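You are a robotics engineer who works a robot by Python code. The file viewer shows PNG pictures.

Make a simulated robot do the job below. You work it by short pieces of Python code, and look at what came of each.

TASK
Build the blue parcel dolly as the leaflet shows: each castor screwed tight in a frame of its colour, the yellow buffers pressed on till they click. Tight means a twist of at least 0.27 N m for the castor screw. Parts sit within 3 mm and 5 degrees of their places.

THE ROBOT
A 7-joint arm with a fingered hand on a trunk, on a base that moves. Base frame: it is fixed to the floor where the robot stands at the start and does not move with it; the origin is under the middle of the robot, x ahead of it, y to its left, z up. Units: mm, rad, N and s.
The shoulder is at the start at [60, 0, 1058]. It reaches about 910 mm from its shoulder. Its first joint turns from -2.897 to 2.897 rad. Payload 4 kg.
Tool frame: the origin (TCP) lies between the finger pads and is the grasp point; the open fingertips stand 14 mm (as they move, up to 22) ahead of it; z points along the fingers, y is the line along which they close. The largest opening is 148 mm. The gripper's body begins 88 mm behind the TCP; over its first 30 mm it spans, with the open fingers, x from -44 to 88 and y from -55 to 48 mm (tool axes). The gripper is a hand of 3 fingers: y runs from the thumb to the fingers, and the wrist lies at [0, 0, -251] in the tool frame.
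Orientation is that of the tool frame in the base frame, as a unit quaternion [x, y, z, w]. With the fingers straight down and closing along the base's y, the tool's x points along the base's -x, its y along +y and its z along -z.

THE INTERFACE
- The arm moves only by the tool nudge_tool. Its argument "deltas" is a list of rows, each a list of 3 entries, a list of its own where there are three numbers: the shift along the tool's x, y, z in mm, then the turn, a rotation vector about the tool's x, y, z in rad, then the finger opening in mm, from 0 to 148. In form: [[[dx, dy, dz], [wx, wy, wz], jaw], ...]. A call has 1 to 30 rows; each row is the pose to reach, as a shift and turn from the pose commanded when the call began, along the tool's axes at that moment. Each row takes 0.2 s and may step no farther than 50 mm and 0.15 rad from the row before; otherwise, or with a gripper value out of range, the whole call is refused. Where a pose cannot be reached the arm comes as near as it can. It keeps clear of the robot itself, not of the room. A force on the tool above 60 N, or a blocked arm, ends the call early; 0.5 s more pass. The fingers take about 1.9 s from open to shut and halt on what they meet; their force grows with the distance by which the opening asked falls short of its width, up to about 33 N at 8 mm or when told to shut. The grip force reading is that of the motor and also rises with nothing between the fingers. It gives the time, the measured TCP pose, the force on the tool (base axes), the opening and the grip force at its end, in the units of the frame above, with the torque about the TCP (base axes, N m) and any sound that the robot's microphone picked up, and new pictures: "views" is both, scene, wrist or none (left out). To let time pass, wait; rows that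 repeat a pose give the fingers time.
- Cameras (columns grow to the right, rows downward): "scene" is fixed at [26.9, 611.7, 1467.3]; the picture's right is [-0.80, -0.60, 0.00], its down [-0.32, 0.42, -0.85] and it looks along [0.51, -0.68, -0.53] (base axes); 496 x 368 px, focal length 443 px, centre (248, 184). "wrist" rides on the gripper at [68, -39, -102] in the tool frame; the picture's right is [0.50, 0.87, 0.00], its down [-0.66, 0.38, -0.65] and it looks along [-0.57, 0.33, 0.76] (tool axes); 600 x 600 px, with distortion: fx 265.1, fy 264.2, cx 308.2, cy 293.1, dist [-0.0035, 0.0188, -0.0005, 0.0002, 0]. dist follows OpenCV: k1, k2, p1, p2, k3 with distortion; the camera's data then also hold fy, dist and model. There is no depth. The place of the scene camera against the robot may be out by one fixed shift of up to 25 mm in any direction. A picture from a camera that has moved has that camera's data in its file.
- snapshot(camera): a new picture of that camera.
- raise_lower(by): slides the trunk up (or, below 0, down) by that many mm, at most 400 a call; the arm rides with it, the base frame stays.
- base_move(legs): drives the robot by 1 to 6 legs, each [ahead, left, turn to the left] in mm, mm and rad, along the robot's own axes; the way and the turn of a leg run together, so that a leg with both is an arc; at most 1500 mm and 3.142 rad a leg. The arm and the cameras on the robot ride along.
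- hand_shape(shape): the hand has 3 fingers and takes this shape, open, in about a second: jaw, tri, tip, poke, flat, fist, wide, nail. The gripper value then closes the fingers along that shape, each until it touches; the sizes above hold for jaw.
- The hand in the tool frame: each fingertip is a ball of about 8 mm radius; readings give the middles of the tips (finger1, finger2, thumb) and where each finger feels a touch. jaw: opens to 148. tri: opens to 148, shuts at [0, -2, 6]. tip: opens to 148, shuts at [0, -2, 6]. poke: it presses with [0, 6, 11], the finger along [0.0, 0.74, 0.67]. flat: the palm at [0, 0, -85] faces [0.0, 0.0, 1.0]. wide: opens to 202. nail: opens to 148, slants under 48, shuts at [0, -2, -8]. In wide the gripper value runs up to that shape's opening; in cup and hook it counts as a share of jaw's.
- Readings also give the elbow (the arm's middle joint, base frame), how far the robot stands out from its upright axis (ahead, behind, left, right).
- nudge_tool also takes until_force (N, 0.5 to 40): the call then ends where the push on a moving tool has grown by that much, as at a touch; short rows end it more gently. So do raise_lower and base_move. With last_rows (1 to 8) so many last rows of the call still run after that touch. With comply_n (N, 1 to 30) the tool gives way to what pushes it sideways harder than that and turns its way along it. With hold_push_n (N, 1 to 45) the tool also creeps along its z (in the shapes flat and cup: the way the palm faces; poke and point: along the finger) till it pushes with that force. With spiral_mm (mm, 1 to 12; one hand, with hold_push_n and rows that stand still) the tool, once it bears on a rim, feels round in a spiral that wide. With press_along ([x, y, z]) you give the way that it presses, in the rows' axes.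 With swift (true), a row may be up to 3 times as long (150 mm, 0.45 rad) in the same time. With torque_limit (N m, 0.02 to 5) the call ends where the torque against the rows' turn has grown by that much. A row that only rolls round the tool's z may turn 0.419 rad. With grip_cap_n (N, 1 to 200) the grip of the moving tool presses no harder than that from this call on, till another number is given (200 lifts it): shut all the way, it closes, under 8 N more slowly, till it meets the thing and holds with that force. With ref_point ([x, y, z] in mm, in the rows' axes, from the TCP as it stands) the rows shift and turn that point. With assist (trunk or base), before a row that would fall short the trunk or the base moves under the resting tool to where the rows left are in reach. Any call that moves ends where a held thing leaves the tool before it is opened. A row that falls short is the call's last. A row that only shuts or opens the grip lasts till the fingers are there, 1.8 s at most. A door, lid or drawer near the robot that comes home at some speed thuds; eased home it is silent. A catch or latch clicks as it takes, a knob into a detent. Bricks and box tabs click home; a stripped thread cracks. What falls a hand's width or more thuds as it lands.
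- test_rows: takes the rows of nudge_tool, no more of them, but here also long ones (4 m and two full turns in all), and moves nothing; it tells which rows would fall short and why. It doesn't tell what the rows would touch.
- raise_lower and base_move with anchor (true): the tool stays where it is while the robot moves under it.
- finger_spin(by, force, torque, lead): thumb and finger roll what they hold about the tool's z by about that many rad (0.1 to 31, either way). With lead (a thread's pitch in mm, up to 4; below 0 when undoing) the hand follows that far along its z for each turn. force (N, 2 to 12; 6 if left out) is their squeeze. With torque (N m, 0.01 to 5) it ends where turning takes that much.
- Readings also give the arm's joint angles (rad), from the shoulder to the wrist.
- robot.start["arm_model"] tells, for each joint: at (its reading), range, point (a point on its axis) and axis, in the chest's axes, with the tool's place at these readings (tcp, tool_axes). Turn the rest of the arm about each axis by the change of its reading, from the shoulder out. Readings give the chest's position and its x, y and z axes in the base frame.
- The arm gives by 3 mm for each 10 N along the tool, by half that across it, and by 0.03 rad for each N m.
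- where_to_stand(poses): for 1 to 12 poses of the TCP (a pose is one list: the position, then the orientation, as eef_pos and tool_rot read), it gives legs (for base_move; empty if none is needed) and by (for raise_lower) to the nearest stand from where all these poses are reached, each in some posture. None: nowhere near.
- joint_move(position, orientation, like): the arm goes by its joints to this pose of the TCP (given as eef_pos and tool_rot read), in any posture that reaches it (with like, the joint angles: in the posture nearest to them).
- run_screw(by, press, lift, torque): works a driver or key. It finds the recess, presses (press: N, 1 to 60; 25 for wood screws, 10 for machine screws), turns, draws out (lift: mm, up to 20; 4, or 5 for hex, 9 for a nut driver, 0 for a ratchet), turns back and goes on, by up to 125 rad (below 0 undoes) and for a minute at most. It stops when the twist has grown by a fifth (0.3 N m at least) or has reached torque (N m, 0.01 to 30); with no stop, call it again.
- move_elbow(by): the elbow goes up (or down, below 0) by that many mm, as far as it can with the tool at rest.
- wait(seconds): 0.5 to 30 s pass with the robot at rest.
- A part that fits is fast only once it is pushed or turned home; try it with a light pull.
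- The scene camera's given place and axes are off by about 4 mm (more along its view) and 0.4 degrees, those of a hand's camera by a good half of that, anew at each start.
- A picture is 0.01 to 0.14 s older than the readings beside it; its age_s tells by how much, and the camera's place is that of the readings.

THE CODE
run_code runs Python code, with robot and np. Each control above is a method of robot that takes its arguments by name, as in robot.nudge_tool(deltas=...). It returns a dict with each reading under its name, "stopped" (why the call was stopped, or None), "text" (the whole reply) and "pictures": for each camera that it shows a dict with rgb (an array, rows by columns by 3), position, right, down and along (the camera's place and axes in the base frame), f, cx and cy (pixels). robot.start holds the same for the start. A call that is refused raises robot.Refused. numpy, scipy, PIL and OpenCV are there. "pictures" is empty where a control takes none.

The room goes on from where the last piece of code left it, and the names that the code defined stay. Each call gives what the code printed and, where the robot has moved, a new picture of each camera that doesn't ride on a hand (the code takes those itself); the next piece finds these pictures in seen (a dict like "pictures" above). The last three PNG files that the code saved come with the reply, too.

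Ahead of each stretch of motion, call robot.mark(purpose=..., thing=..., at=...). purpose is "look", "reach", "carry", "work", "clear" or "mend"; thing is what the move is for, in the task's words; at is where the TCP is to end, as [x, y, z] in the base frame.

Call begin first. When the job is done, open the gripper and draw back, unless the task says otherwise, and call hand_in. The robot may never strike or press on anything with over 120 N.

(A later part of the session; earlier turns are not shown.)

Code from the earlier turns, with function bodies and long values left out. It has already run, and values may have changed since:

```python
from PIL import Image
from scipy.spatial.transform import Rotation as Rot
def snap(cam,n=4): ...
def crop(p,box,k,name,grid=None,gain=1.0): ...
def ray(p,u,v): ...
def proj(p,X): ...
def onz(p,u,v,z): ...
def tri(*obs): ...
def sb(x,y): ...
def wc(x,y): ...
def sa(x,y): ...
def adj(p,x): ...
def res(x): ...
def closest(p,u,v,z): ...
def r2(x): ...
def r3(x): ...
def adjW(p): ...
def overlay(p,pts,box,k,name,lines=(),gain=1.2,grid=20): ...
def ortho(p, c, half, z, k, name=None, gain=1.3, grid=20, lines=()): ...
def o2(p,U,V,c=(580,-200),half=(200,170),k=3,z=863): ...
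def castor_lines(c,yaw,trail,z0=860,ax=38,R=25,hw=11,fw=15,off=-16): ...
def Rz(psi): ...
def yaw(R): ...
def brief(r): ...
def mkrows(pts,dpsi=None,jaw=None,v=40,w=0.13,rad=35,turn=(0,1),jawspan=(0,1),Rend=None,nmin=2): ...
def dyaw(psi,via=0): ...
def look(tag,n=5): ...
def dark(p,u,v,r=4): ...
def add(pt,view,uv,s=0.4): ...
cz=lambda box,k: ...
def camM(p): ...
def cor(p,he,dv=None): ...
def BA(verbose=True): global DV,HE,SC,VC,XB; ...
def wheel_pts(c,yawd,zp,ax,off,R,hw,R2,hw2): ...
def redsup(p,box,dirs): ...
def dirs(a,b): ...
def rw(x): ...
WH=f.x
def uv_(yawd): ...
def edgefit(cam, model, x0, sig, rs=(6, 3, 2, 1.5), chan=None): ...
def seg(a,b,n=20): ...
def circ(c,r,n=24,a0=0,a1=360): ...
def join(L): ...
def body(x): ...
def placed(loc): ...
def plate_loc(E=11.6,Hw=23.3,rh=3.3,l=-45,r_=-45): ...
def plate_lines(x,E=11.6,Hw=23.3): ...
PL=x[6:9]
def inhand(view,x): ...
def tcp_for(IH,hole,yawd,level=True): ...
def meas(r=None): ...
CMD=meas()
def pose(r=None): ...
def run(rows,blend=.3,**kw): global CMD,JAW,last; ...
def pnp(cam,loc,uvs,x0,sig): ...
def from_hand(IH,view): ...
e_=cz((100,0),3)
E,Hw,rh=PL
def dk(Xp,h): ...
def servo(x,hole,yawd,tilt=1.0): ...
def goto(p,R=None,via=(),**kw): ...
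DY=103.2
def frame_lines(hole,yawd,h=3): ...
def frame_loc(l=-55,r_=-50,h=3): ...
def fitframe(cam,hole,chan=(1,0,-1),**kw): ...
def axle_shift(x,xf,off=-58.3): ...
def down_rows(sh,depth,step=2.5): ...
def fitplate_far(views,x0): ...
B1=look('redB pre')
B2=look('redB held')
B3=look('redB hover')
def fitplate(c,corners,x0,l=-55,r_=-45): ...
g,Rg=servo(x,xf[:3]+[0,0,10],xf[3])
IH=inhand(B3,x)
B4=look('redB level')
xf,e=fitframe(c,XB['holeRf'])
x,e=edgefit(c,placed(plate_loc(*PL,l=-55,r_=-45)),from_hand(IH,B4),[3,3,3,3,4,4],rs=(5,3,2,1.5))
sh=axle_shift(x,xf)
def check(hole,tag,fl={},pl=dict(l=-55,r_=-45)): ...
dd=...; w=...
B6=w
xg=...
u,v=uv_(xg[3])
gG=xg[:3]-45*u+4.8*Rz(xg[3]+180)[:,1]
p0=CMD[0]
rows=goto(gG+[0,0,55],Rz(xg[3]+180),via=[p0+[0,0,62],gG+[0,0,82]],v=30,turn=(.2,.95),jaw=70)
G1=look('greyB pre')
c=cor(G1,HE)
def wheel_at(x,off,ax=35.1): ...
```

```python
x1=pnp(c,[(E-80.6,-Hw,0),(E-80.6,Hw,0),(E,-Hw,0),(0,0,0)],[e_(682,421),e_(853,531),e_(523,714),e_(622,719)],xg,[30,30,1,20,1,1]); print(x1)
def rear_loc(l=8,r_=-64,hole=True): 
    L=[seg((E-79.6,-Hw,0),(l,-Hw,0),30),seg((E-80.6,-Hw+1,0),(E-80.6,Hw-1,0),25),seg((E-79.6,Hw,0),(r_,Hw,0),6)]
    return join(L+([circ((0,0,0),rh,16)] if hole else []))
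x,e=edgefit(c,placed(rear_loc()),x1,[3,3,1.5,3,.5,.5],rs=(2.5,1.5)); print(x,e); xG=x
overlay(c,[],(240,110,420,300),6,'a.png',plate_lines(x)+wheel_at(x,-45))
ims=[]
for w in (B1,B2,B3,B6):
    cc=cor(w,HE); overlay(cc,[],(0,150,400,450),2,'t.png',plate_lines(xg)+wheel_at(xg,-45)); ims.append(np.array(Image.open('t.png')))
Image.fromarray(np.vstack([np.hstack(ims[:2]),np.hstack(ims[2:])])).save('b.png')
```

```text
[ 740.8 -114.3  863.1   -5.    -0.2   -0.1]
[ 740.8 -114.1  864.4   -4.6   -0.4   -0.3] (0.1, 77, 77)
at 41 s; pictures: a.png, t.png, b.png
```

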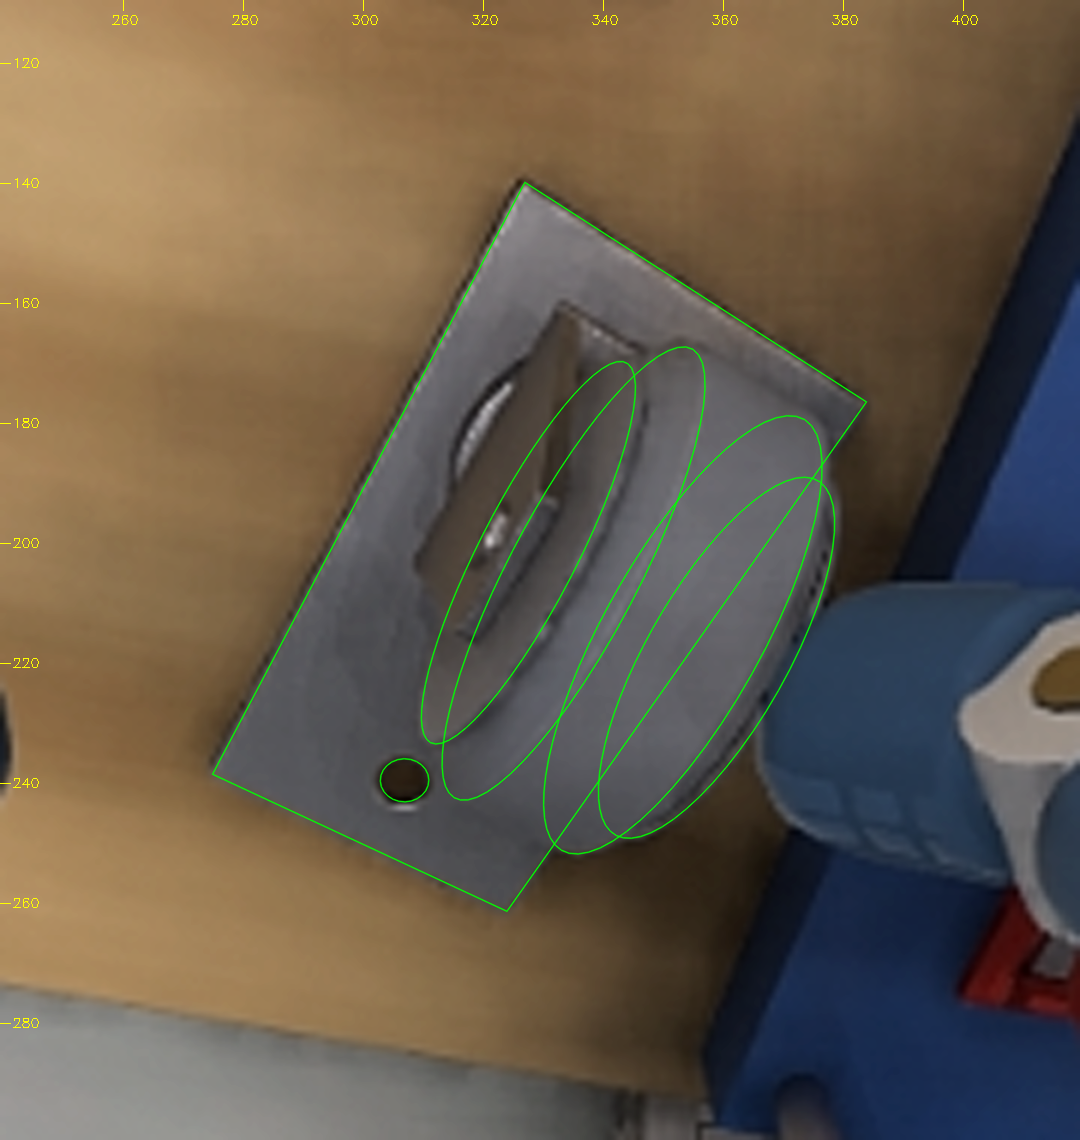

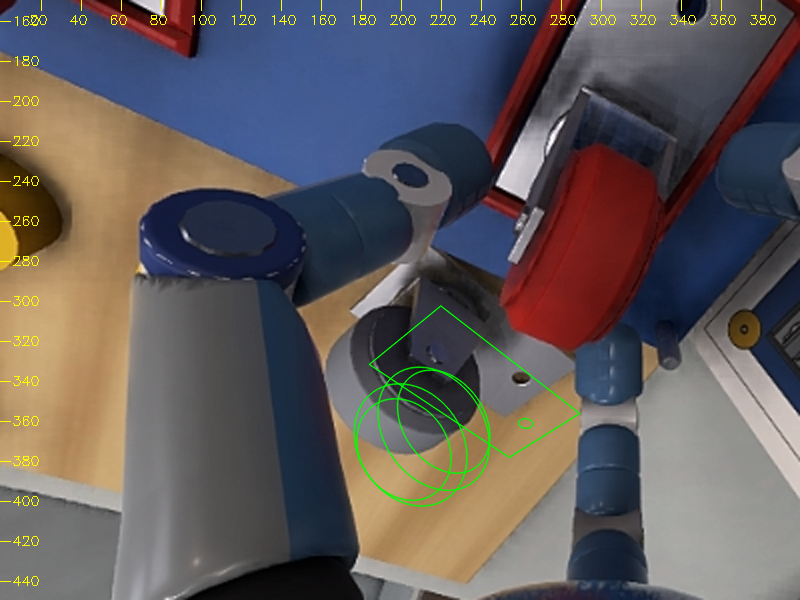

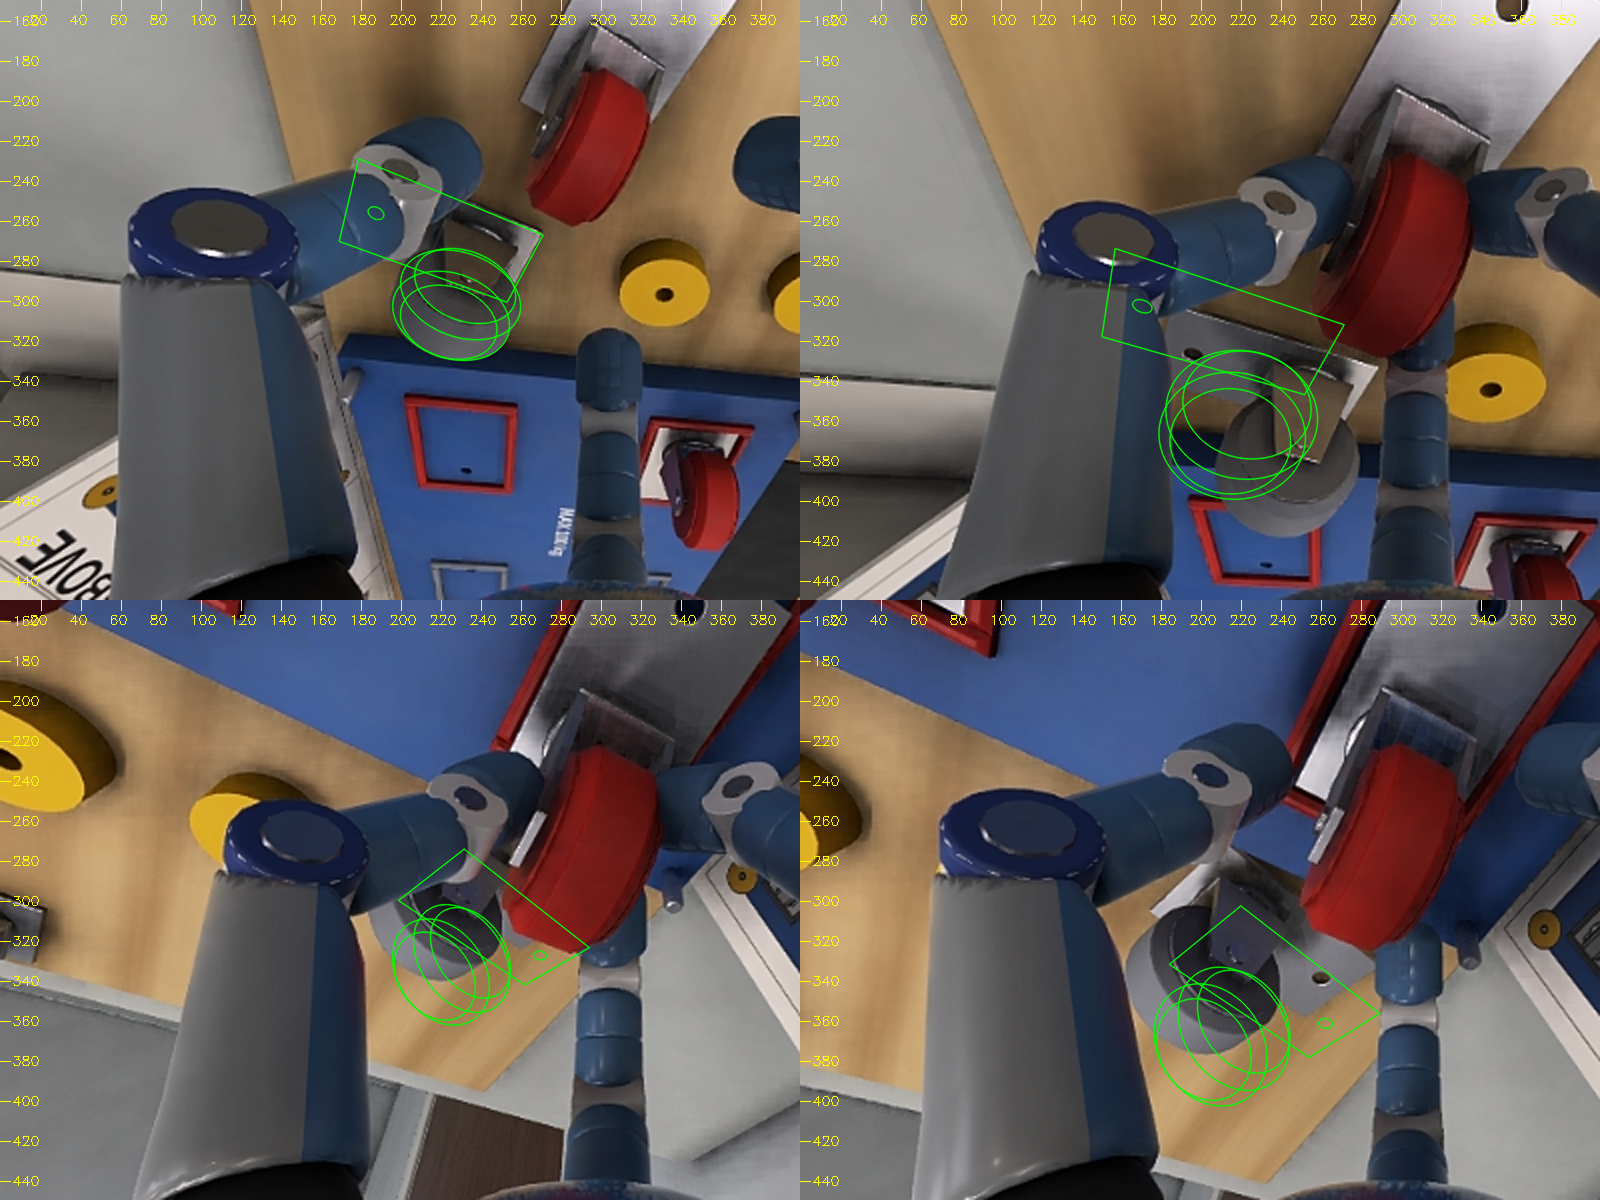

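```python
u,v=uv_(xG[3]); psi=xG[3]+180; g=xG[:3]-45*u+4.8*Rz(psi)[:,1]; g[2]=900.5; print(g)
robot.mark(purpose='reach',thing='grey castor',at=[float(a) for a in g])
run(goto(g,Rz(psi),via=[g+[0,0,44]],jaw=62,v=20,rad=12))
G2=look('greyB at'); c=cor(G2,HE)
x,e=edgefit(c,placed(rear_loc(l=-25,hole=False)),xG,[3,3,1.5,3,.5,.5],rs=(5,2.5,1.5)); print(x,e)
ih=inhand(G2,x); wc_=ih[0]+ih[1]@[-45,0,35]; print('wheel in tool',wc_)
if abs(wc_[0])<3 and abs(wc_[1]+4.8)<3: run([[[0,0,0],[0,0,0],0]]*3,grip_cap_n=28)
G3=look('greyB held'); c=cor(G3,HE)
x,e=edgefit(c,placed(rear_loc(l=-45,hole=False)),x,[3,3,1.5,3,1,1],rs=(6,3,1.5)); print(x,e); IH=inhand(G3,x); print(IH[0])
overlay(c,[],(180,100,460,360),4,'a.png',plate_lines(x))
```

```text
[ 696.3 -105.7  900.5]
dev [-1.5 -1.1 -0.3] [ 0.1 -0.   0. ]
pos [ 694.8 -106.8  900.2] yaw 175.4 tilt [0.  0.1] F [-1.0, 0.2, 0.1] T [-0.01, -0.02, 0.02] open 60.8 gf 0.0 stop None
   q [0.55, 1.131, 0.74, 1.103, -0.73, 1.155, -1.321] tips [[32.8, 18.7, 6.2], [-33.8, 18.8, 5.5], [0.6, -38.8, 5.4]]
   > joints allow a turn about the tool's z of: [5.061, -1.745]
[ 741.  -114.6  863.9   -5.1   -1.3   -0.2] (0.13, 61, 61)
wheel in tool [-1.5 -2.8  1.6]
dev [-0.8 -0.9 -0.1] [ 0.1 -0.   0. ]
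pos [ 695.  -106.9  900.3] yaw 175.4 tilt [0.  0.1] F [-0.1, 0.8, -0.2] T [0.0, 0.0, -0.01] open 31.6 gf 28.1 stop None
   q [0.55, 1.131, 0.74, 1.101, -0.73, 1.155, -1.321] tips [[15.6, 10.8, 4.2], [-16.8, 11.9, 3.9], [0.3, -22.1, 4.6]]
   > mean force: [0.1, 0.07, 0.1]
   > touch: [[12.4, 9.1, 5.9], [-14.7, 9.9, 6.0], [-0.8, -17.8, 5.4]]
   > joints allow a turn about the tool's z of: [5.061, -1.745]
[ 740.1 -112.4  864.9   -3.    -1.5    0.4] (0.11, 61, 61)
[-45.4  -2.   35.4]
at 46 s; pictures: scene, a.png
```

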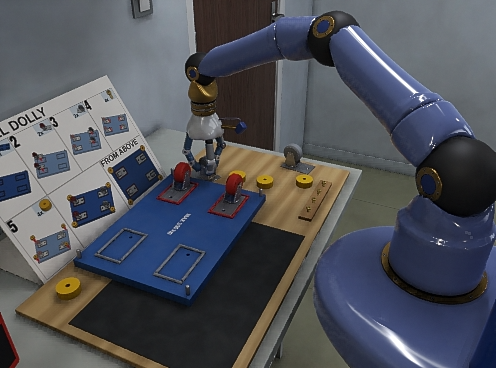

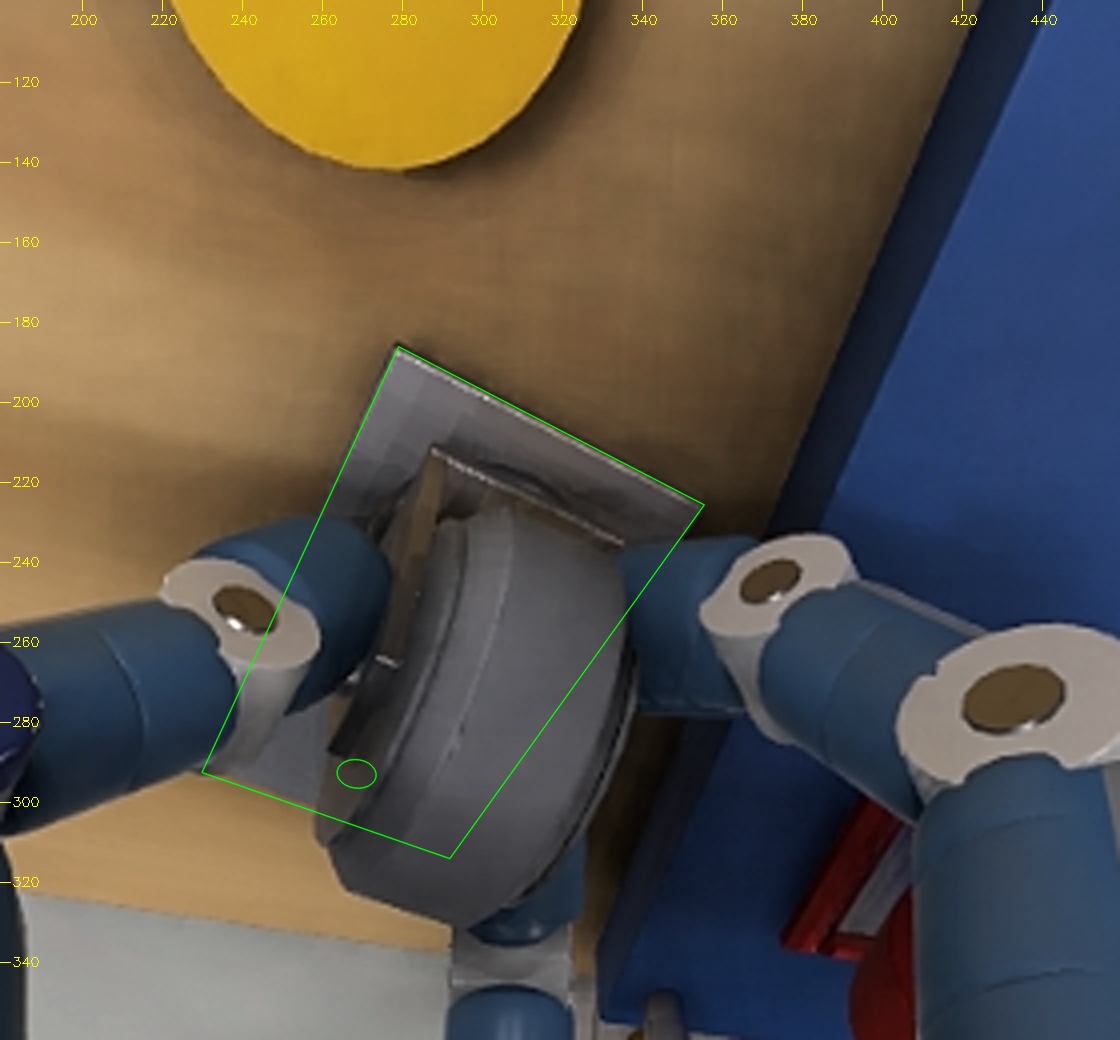

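```python
g,Rg=tcp_for(IH,XB['holeGf']+[0,0,3.5],DY+180,False); p0=CMD[0]; print(g,yaw(Rg))
rows=goto(g+[0,0,18],Rg,via=[[p0[0],p0[1],1003],[g[0],g[1],1003]],v=34,rad=32,turn=(.18,.85))
print(len(rows),robot.test_rows(deltas=rows)['text'])
robot.mark(purpose='carry',thing='grey castor',at=[float(a) for a in g])
run(rows); G4=look('greyB hover'); c=cor(G4,HE)
overlay(c,[],(180,120,460,380),4,'a.png',plate_lines(from_hand(IH,G4))+frame_lines(XB['holeGf'],DY+180)); crop(G4,(0,0,600,600),2,'b.png',50,1.2);
```

```text
[640.3 230.8 918.5] 101.599884893041
20 every row is in reach
fingertips at the last pose, as now bent (base frame): [[648.0, 247.0, 933.0], [655.0, 216.0, 933.0], [619.0, 226.0, 932.0]]
dev [ 0.3 -0.9 -0.5] [ 0.1  0.2 -0.2]
pos [640.6 229.9 936. ] yaw 101.4 tilt [-0.2  0.1] F [0.8, -1.0, -1.4] T [0.01, 0.03, -0.03] open 31.6 gf 27.6 stop None
   q [-0.089, 0.948, 0.546, 1.23, -0.49, 1.094, 0.469] tips [[15.7, 9.2, 3.3], [-17.4, 10.0, 3.7], [-0.4, -23.8, 6.1]]
   > touch: [[14.0, 5.9, 6.1], [-15.9, 7.0, 7.0], [0.0, -19.4, 6.7]]
   > joints allow a turn about the tool's z of: [3.316, -3.665]
at 50 s; pictures: scene, a.png, b.png
```

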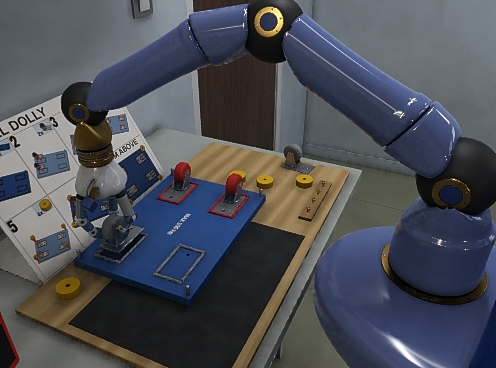

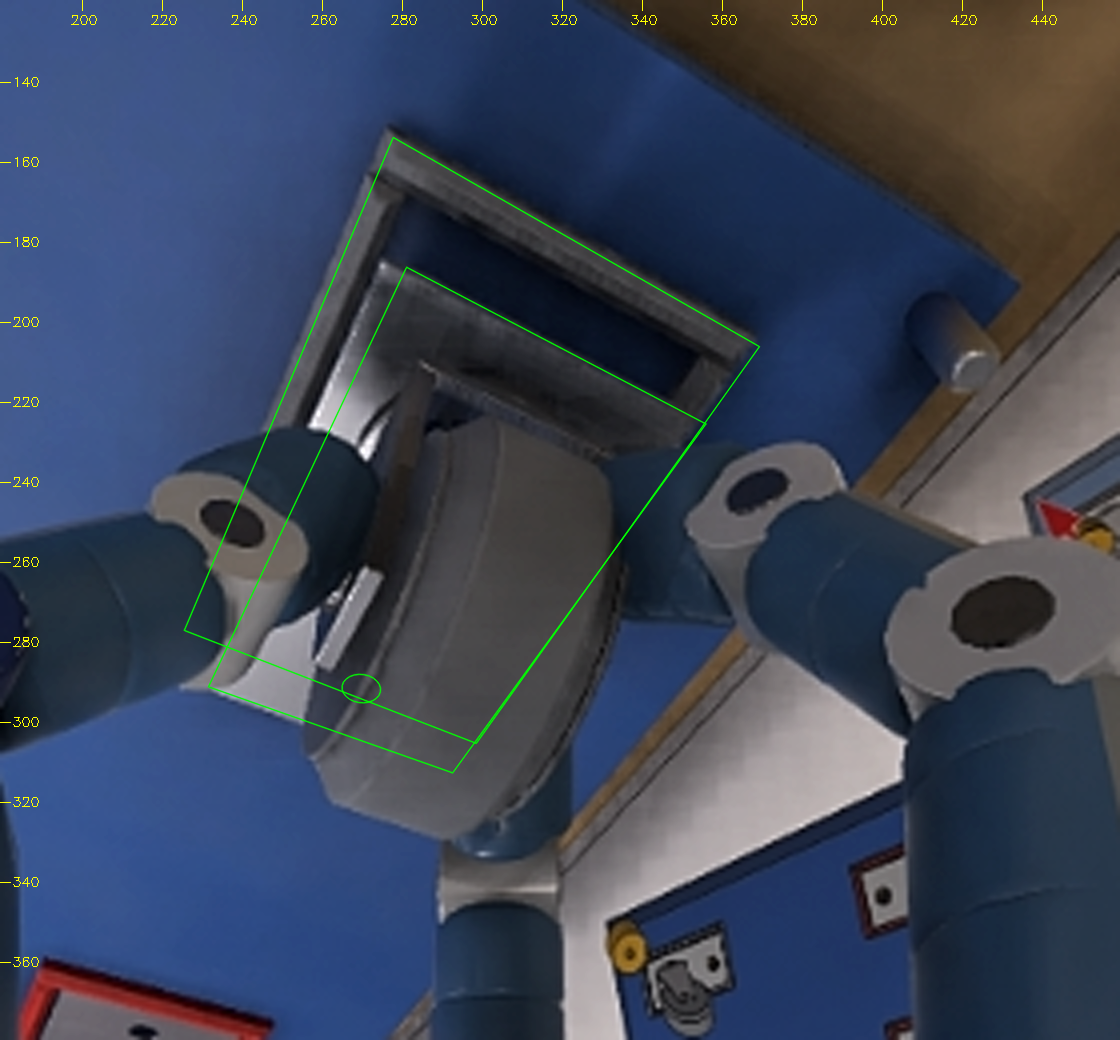

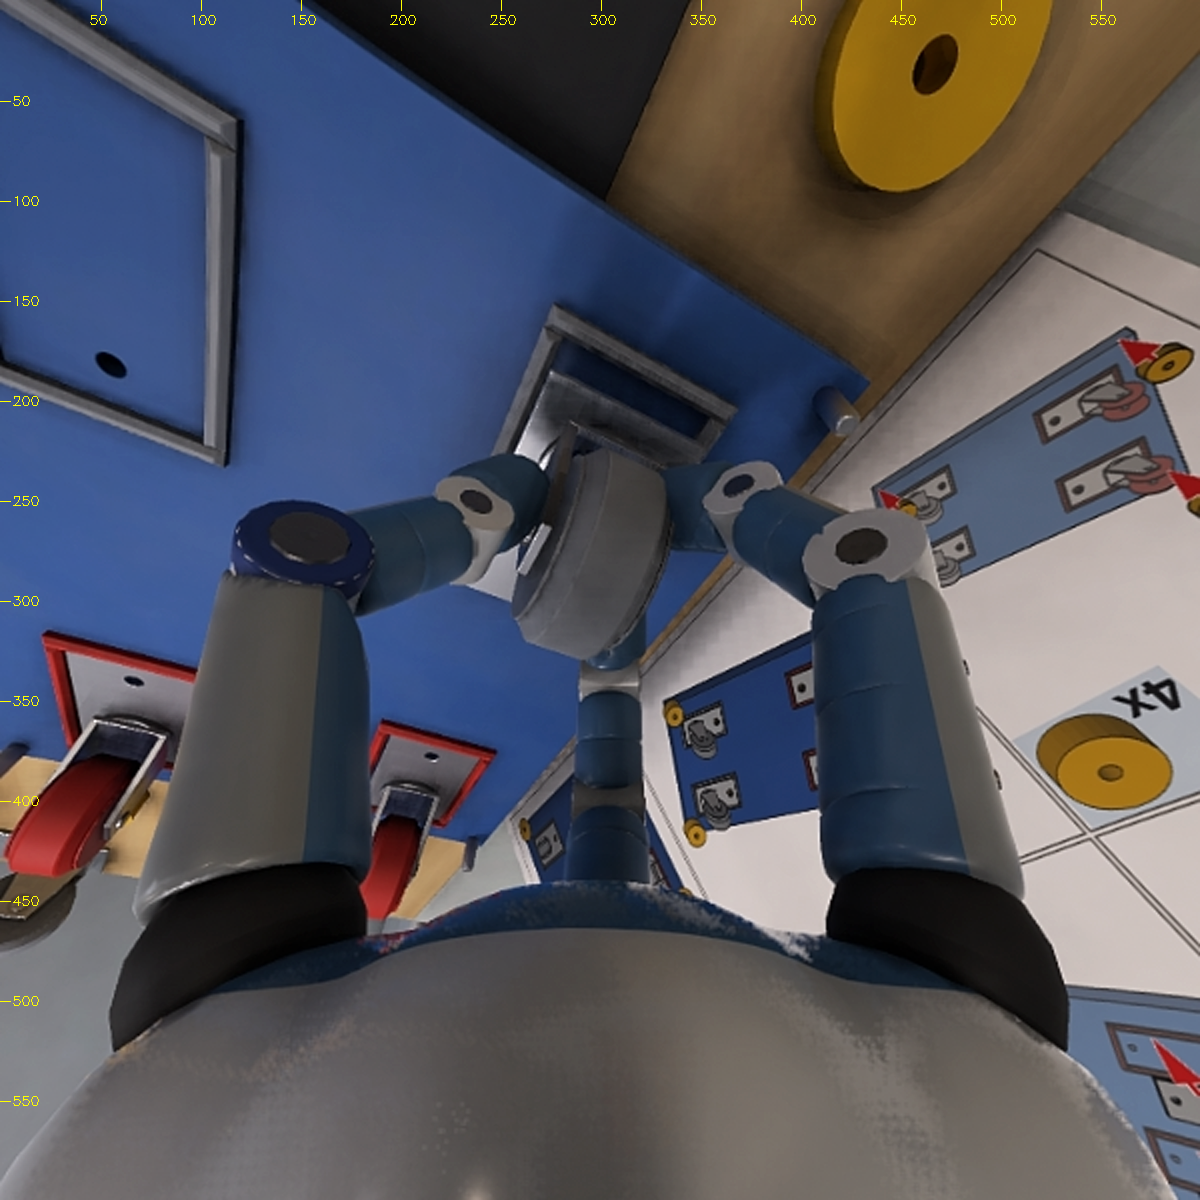

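```python
crop(G4,(215,140,385,335),7,'a.png',10,1.6); crop(G2,(215,140,385,335),7,'b.png',10,1.6);
```

```text
at 50 s; pictures: a.png, b.png
```

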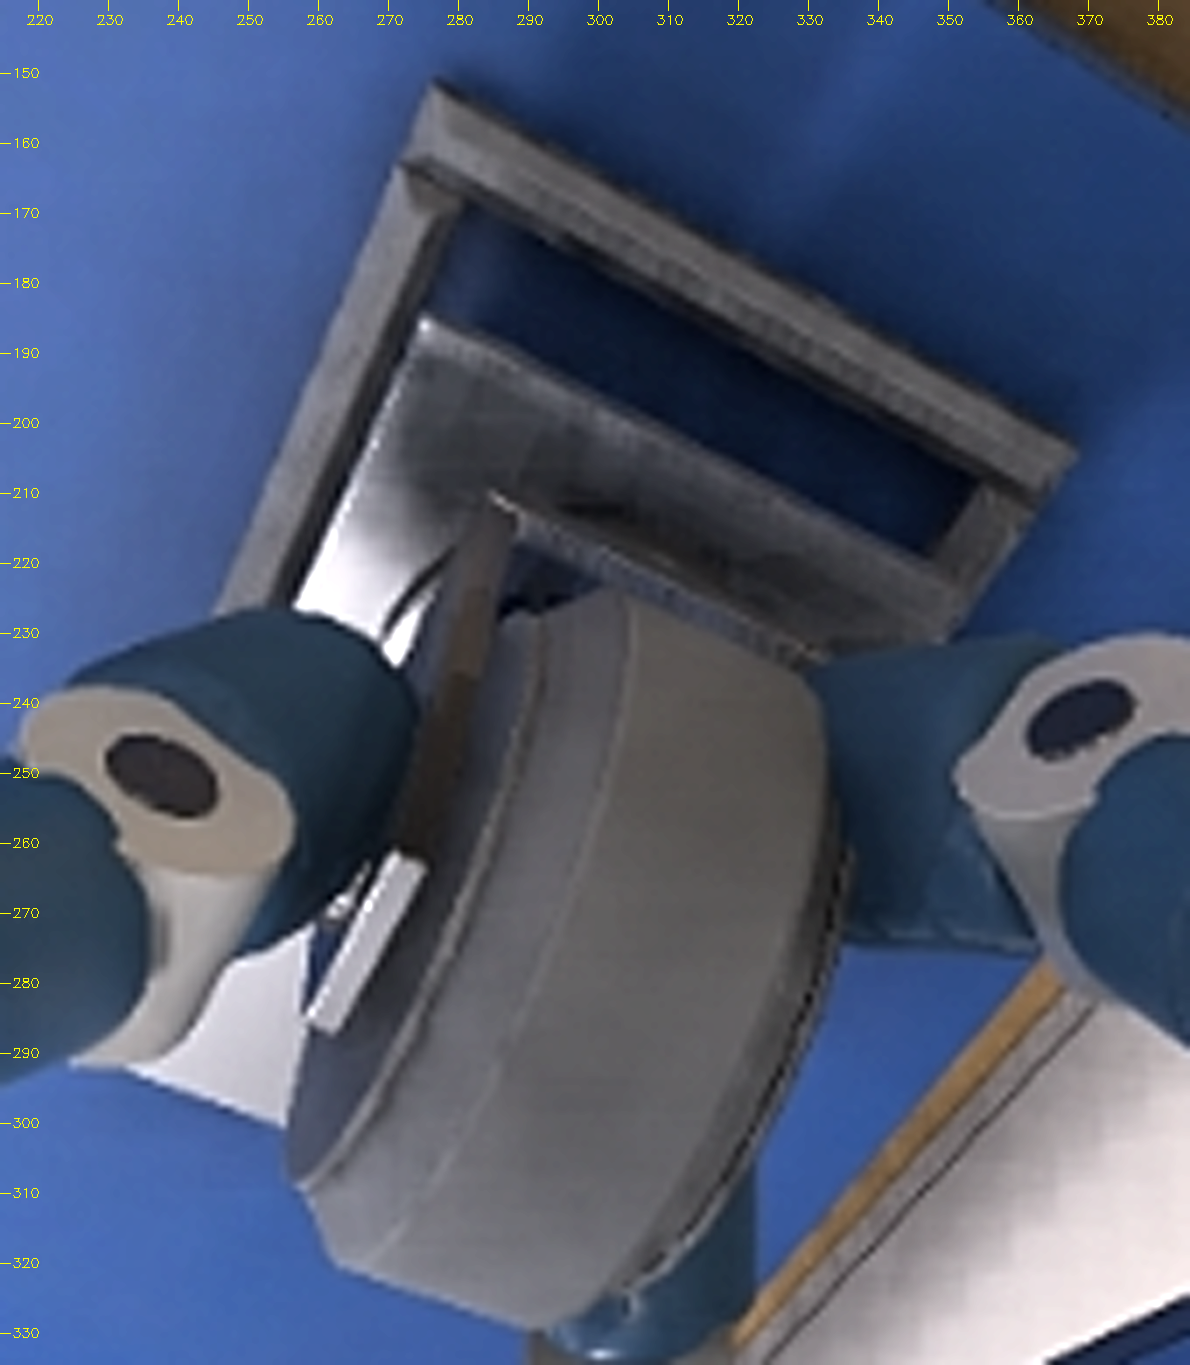

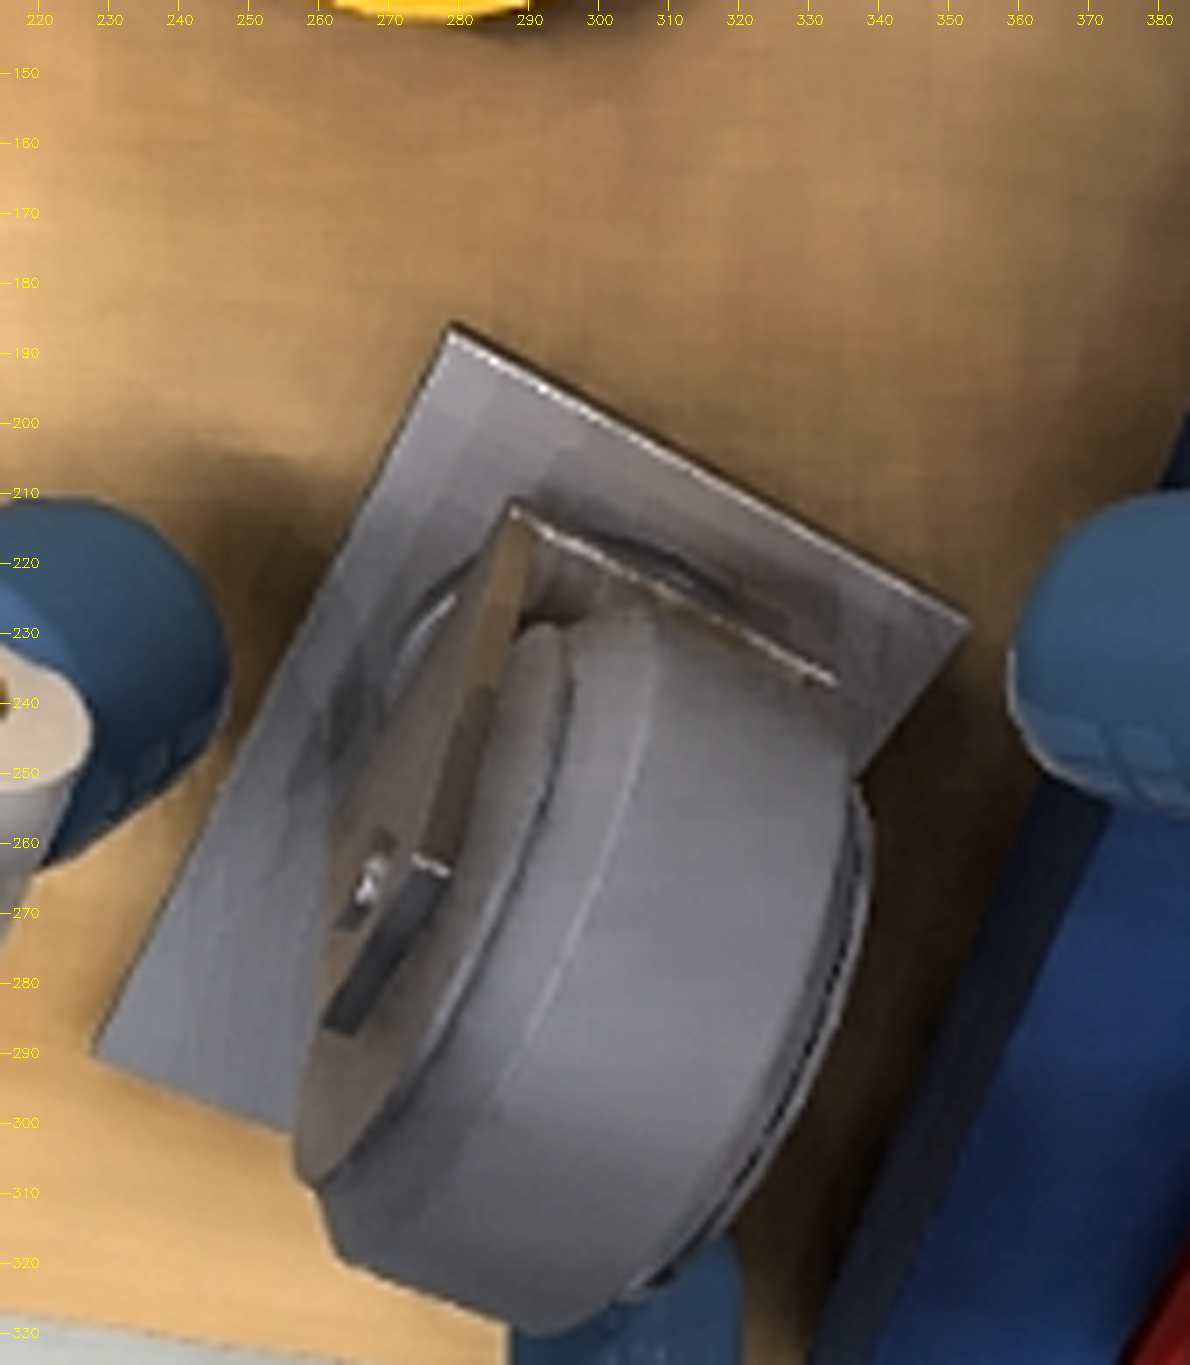

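```python
s7=cz((215,140),7); c2=cor(G2,HE); c=cor(G4,HE)
x2=pnp(c2,[(E-80.6,-Hw,0),(E-80.6,Hw,0),(E,-Hw,0)],[s7(449,328),s7(972,627),s7(90,1053)],xG,[3,3,2,3,.1,.1]); o2_,R2=body(x2); print(x2)
ft=[((449,328),(423,315),0),((972,627),(965,598),0),((90,1053),(68,1062),0),((513,510),(490,493),7),((412,855),(394,850),42.5),((452,873),(428,866),42.5),((320,1025),(303,1020),42.5),((352,1038),(330,1035),42.5),((335,1255),(335,1260),52),((540,1335),(535,1330),52)]
LOC=[R2.T@(onz(c2,*s7(*a_),o2_[2]+h)-o2_) for a_,b_,h in ft]; print(np.array(LOC))
x=pnp(c,LOC,[s7(*b_) for a_,b_,h in ft],from_hand(IH,G4),[4,4,4,4,5,5]); print(x, np.round(proj(c,body(x)[0]+np.array(LOC)@body(x)[1].T)-[s7(*b_) for a_,b_,h in ft],1).ravel())
def frame_rear(h=3,l=-35,r_=-58): return join([seg((-74,-30.4,h),(l,-30.4,h),30),seg((-76.4,-28,h),(-76.4,28,h),30),seg((-74,30.4,h),(r_,30.4,h),14)])
def fitframe_rear(c,hole,**kw): return edgefit(c,placed(frame_rear(**kw)),np.r_[hole,DY+180,0,0],[3,3,.7,.7,.1,.1],rs=(5,3,1.5),chan=(-1,0,1))
xf,e=fitframe_rear(c,XB['holeGf']+[0,0,.5]); print(xf,e)
overlay(c,[],(215,140,385,335),6,'a.png',plate_lines(x)+frame_lines(xf[:3],xf[3]),gain=1.6)
```

```text
[ 741.5 -114.2  862.9   -4.8   -0.4   -0.3]
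[[-68.9 -23.8   0.3]
 [-68.7  23.6   0.5]
 [ 11.4 -23.4  -0.2]
 [-61.7 -14.5   7.3]
 [-53.5 -15.4  42.7]
 [-53.6 -12.6  42.7]
 [-38.1 -14.8  42.6]
 [-38.1 -12.5  42.7]
 [-27.9  -8.   52.1]
 [-27.6   7.7  52.2]]
[643.7 184.1 902.9 -77.7  -0.9   1.4] [-0.6 -0.8 -0.8  0.7  1.  -0.4 -0.2  0.1 -0.2 -0.4  0.9 -0.2  0.1  0.5  1.   0.2 -1.4 -0.3  0.3  0.6]
[646.2 187.4 880.8 283.6   0.   -0. ] (0.06, 74, 74)
at 50 s; pictures: a.png
```

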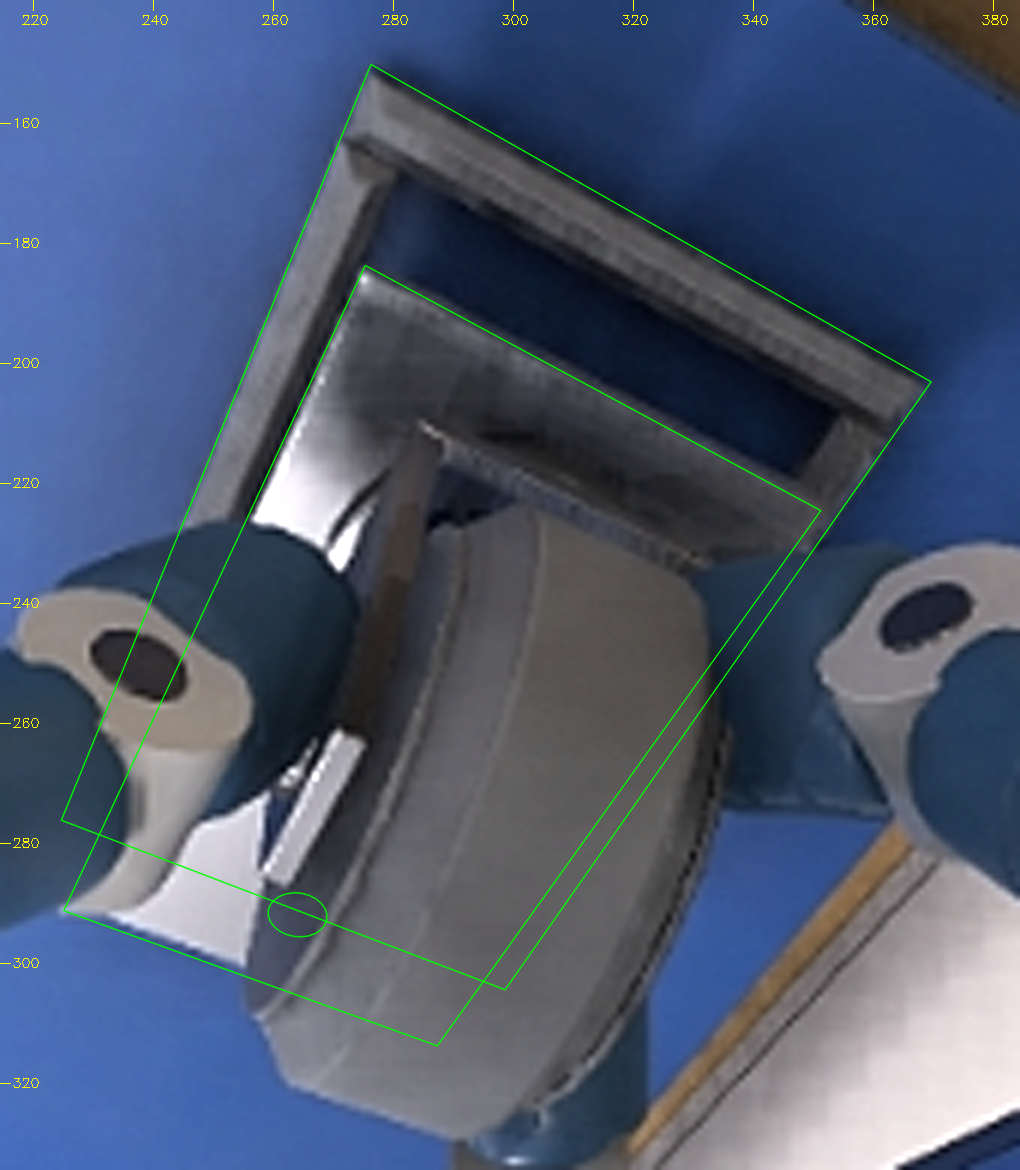

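```python
g,Rg=servo(x,xf[:3]+[0,0,9],xf[3]); print(g,np.degrees(Rg[:2,2])); IH=inhand(G4,x); camIH=(camM(c).T@(x[:3]-c['position']),camM(c).T@body(x)[1])
def from_cam(ci,c):
    M=camM(c); Rb=M@ci[1]; y=yaw(Rb); w=(Rot.from_matrix(Rb)*Rot.from_rotvec([0,0,-np.radians(y)])).as_rotvec(); return np.r_[c['position']+M@ci[0],y,np.degrees(w[:2])]
run(goto(g,Rg,v=6,w=.04,nmin=4)); G5=look('greyB level'); c=cor(G5,HE)
xf,e=fitframe_rear(c,XB['holeGf']+[0,0,.5],r_=-62); x=from_cam(camIH,c); print(xf,e,x,axle_shift(x,xf,-45))
overlay(c,[],(215,140,385,335),6,'a.png',plate_lines(x)+frame_lines(xf[:3],xf[3]),gain=1.6)
```

```text
[641.  233.1 923.9] [1.3 0.9]
dev [ 0.7 -0.5  1.8] [-0.2  0.1 -0. ]
pos [641.7 232.6 925.7] yaw 102.8 tilt [1.2 0.8] F [0.1, -0.3, -0.6] T [-0.01, 0.01, 0.0] open 31.6 gf 28.2 stop None
   q [-0.086, 0.951, 0.543, 1.269, -0.508, 1.03, 0.466] tips [[15.7, 9.2, 3.3], [-17.4, 10.0, 3.7], [-0.4, -23.8, 6.1]]
   > touch: [[15.0, 6.1, 6.3], [-16.1, 6.4, 7.5], [0.4, -19.5, 6.0]]
   > joints allow a turn about the tool's z of: [3.316, -3.665]
[645.3 187.4 881.  283.5   0.   -0. ] (0.06, 72, 74) [645.9 187.2 890.6 -76.5  -0.2  -0.2] [-0.5  0.1 -6.4]
at 51 s; pictures: scene, a.png
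```

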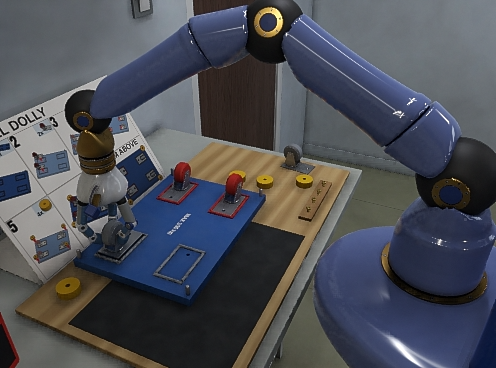

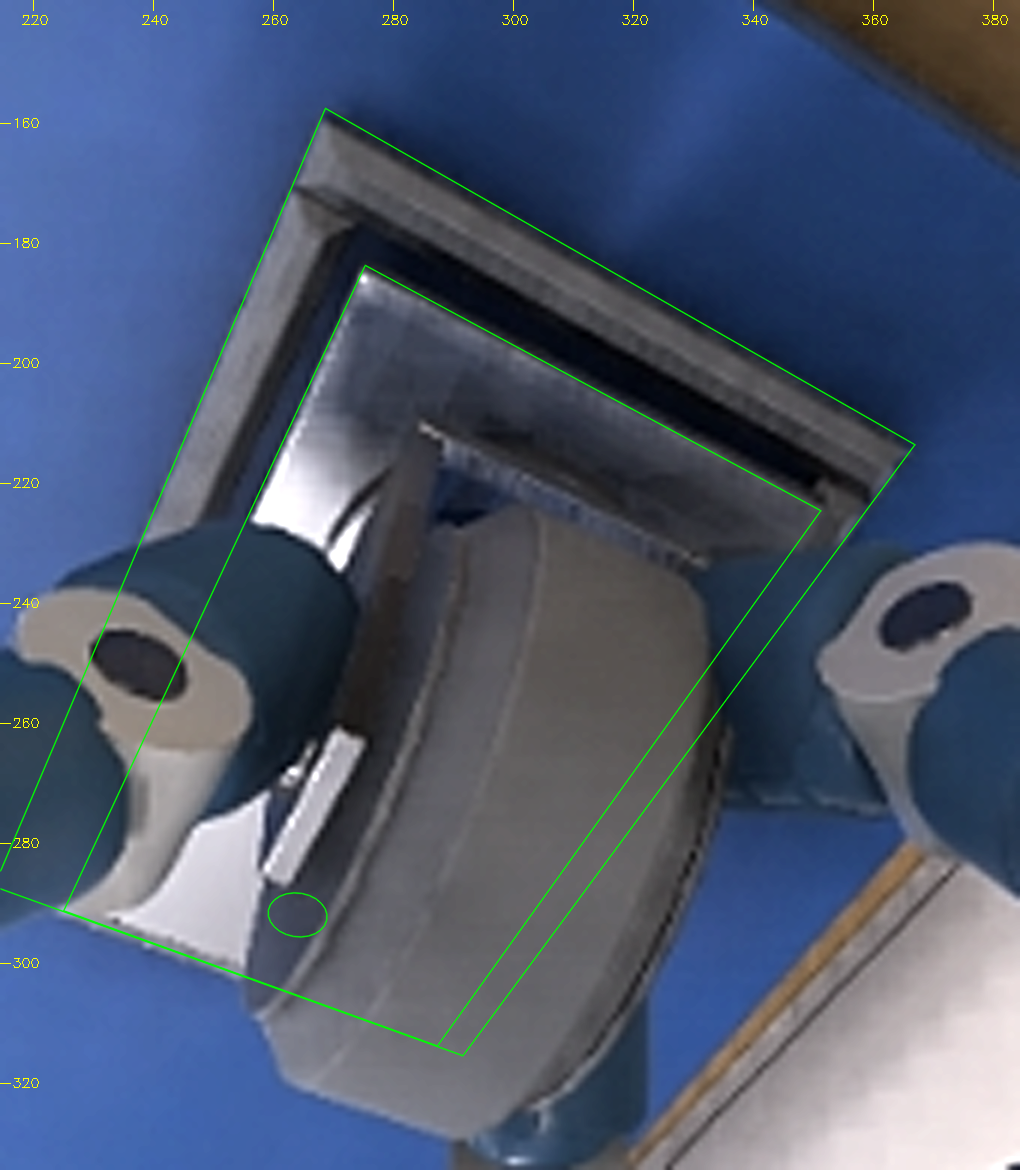

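```python
run(down_rows([-0.4,0],12,2),until_force=5); G6=look('greyB down'); c=cor(G6,HE)
xf,e=fitframe_rear(c,XB['holeGf']+[0,0,.5],r_=-62); x=from_cam(camIH,c); print(xf,e,x-xf)
overlay(c,[],(205,140,385,335),6,'a.png',plate_lines(xf+[0,0,3.3,0,0,0]),gain=1.6)
```

```text
pos [640.6 232.6 921.3] yaw 102.7 tilt [1.1 0.7] F [0.4, 0.5, -0.5] T [-0.07, 0.03, -0.12] open 32.0 gf 28.1 stop stopped in row 5: the force on the tool changed by as much as was asked; the commanded pose now lies on the row's line, as far along as the tool got
   q [-0.091, 0.955, 0.538, 1.272, -0.508, 1.023, 0.473] tips [[15.7, 9.2, 3.3], [-17.4, 10.0, 3.7], [-0.1, -24.3, 4.2]]
   > touch: [[14.9, 6.0, 4.8], [-15.6, 7.3, 6.2], [-0.3, -19.7, 5.6]]
   > joints allow a turn about the tool's z of: [3.316, -3.665]
   > stopped in row 5: the force on the tool changed by as much as was asked; the commanded pose now lies on the row's line, as far along as the tool got
[644.9 188.7 885.5 283.4   0.   -0. ] (0.1, 66, 74) [  -0.2   -0.8    0.7 -360.    -0.3   -0. ]
at 53 s; pictures: scene, a.png
```

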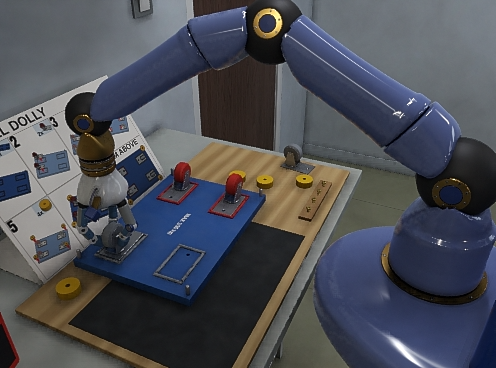

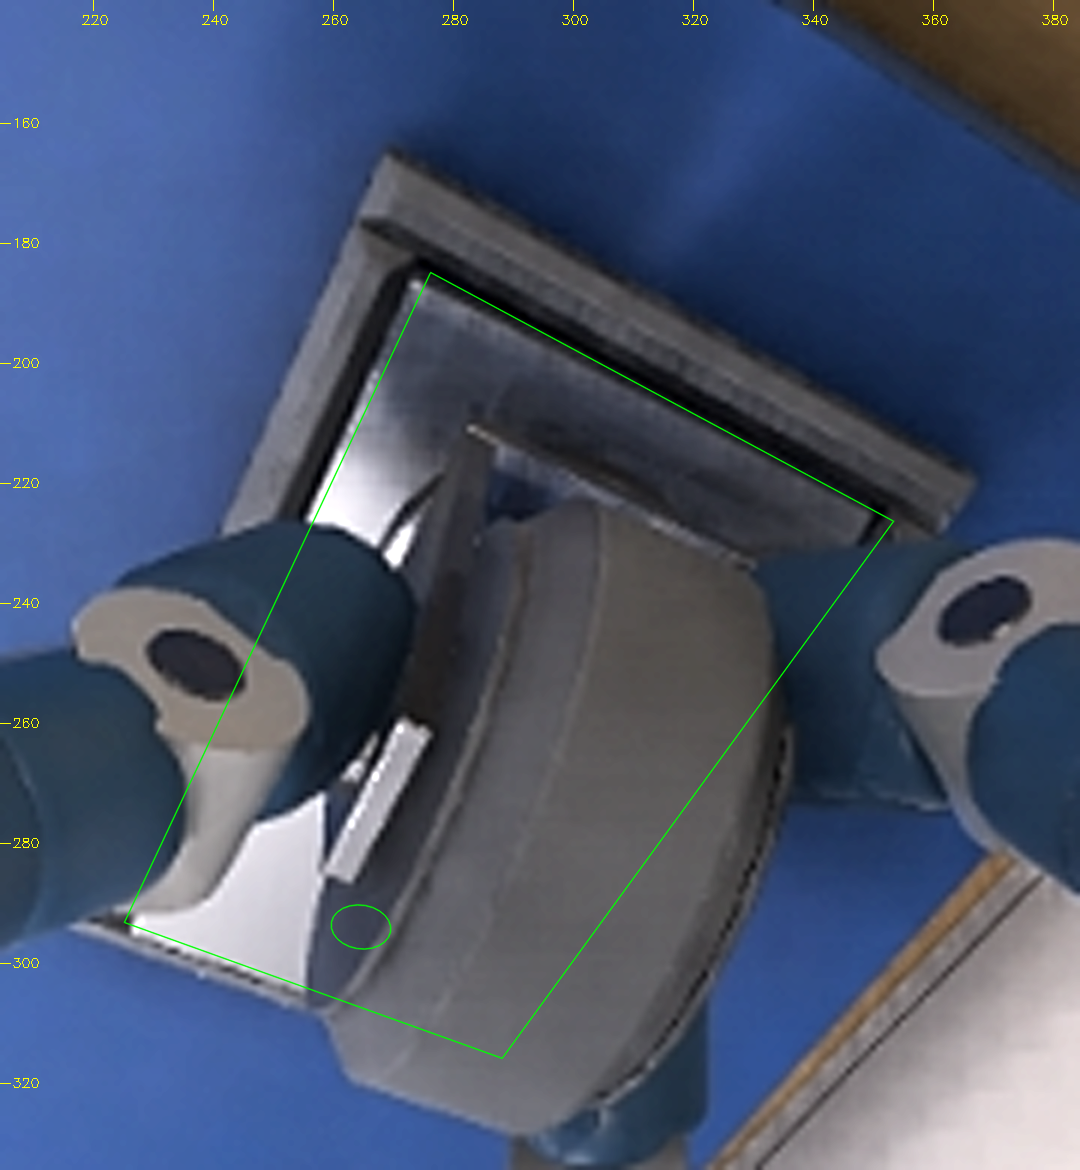

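```python
def fitframe_rear(c,hole,l=-40):
    loc=join([seg((-74,-30.4,3),(l,-30.4,3),30),seg((-76.4,-28,3),(-76.4,28,3),30),seg((-75.5,30.4,3),(-70,30.4,3),10),seg((18.2,-26,3),(18.2,-8,3),14)])
    return edgefit(c,placed(loc),np.r_[hole,DY+180.2,0,0],[3,3,.4,.4,.1,.1],rs=(3,2,1.5),chan=(-1,0,1))
xf,e=fitframe_rear(c,[645.3,187.5,880.6]); print(xf,e)
s6=cz((205,140),6)
uvs=[s6(411,280),s6(875,510),s6(468,426),s6(402,718),s6(432,731),s6(324,872),s6(348,884),s6(349,1075),s6(525,1135)]
L2=[LOC[i] for i in (0,1,3,4,5,6,7,8,9)]
x=pnp(c,L2,uvs,from_cam(camIH,c),[4,4,4,4,5,5]); print(x,x-xf,axle_shift(x,xf,-45))
overlay(c,[],(205,140,385,335),6,'a.png',plate_lines(x)+frame_lines(xf[:3],xf[3]),gain=1.6)
```

```text
[645.5 187.4 881.1 283.5  -0.4   0. ] (0.12, 84, 84)
[646.2 187.  886.3 -75.4  -1.9  -0.5] [   0.7   -0.4    5.1 -358.9   -1.5   -0.5] [ 0.5 -0.3 -0.9]
at 53 s; pictures: a.png
```

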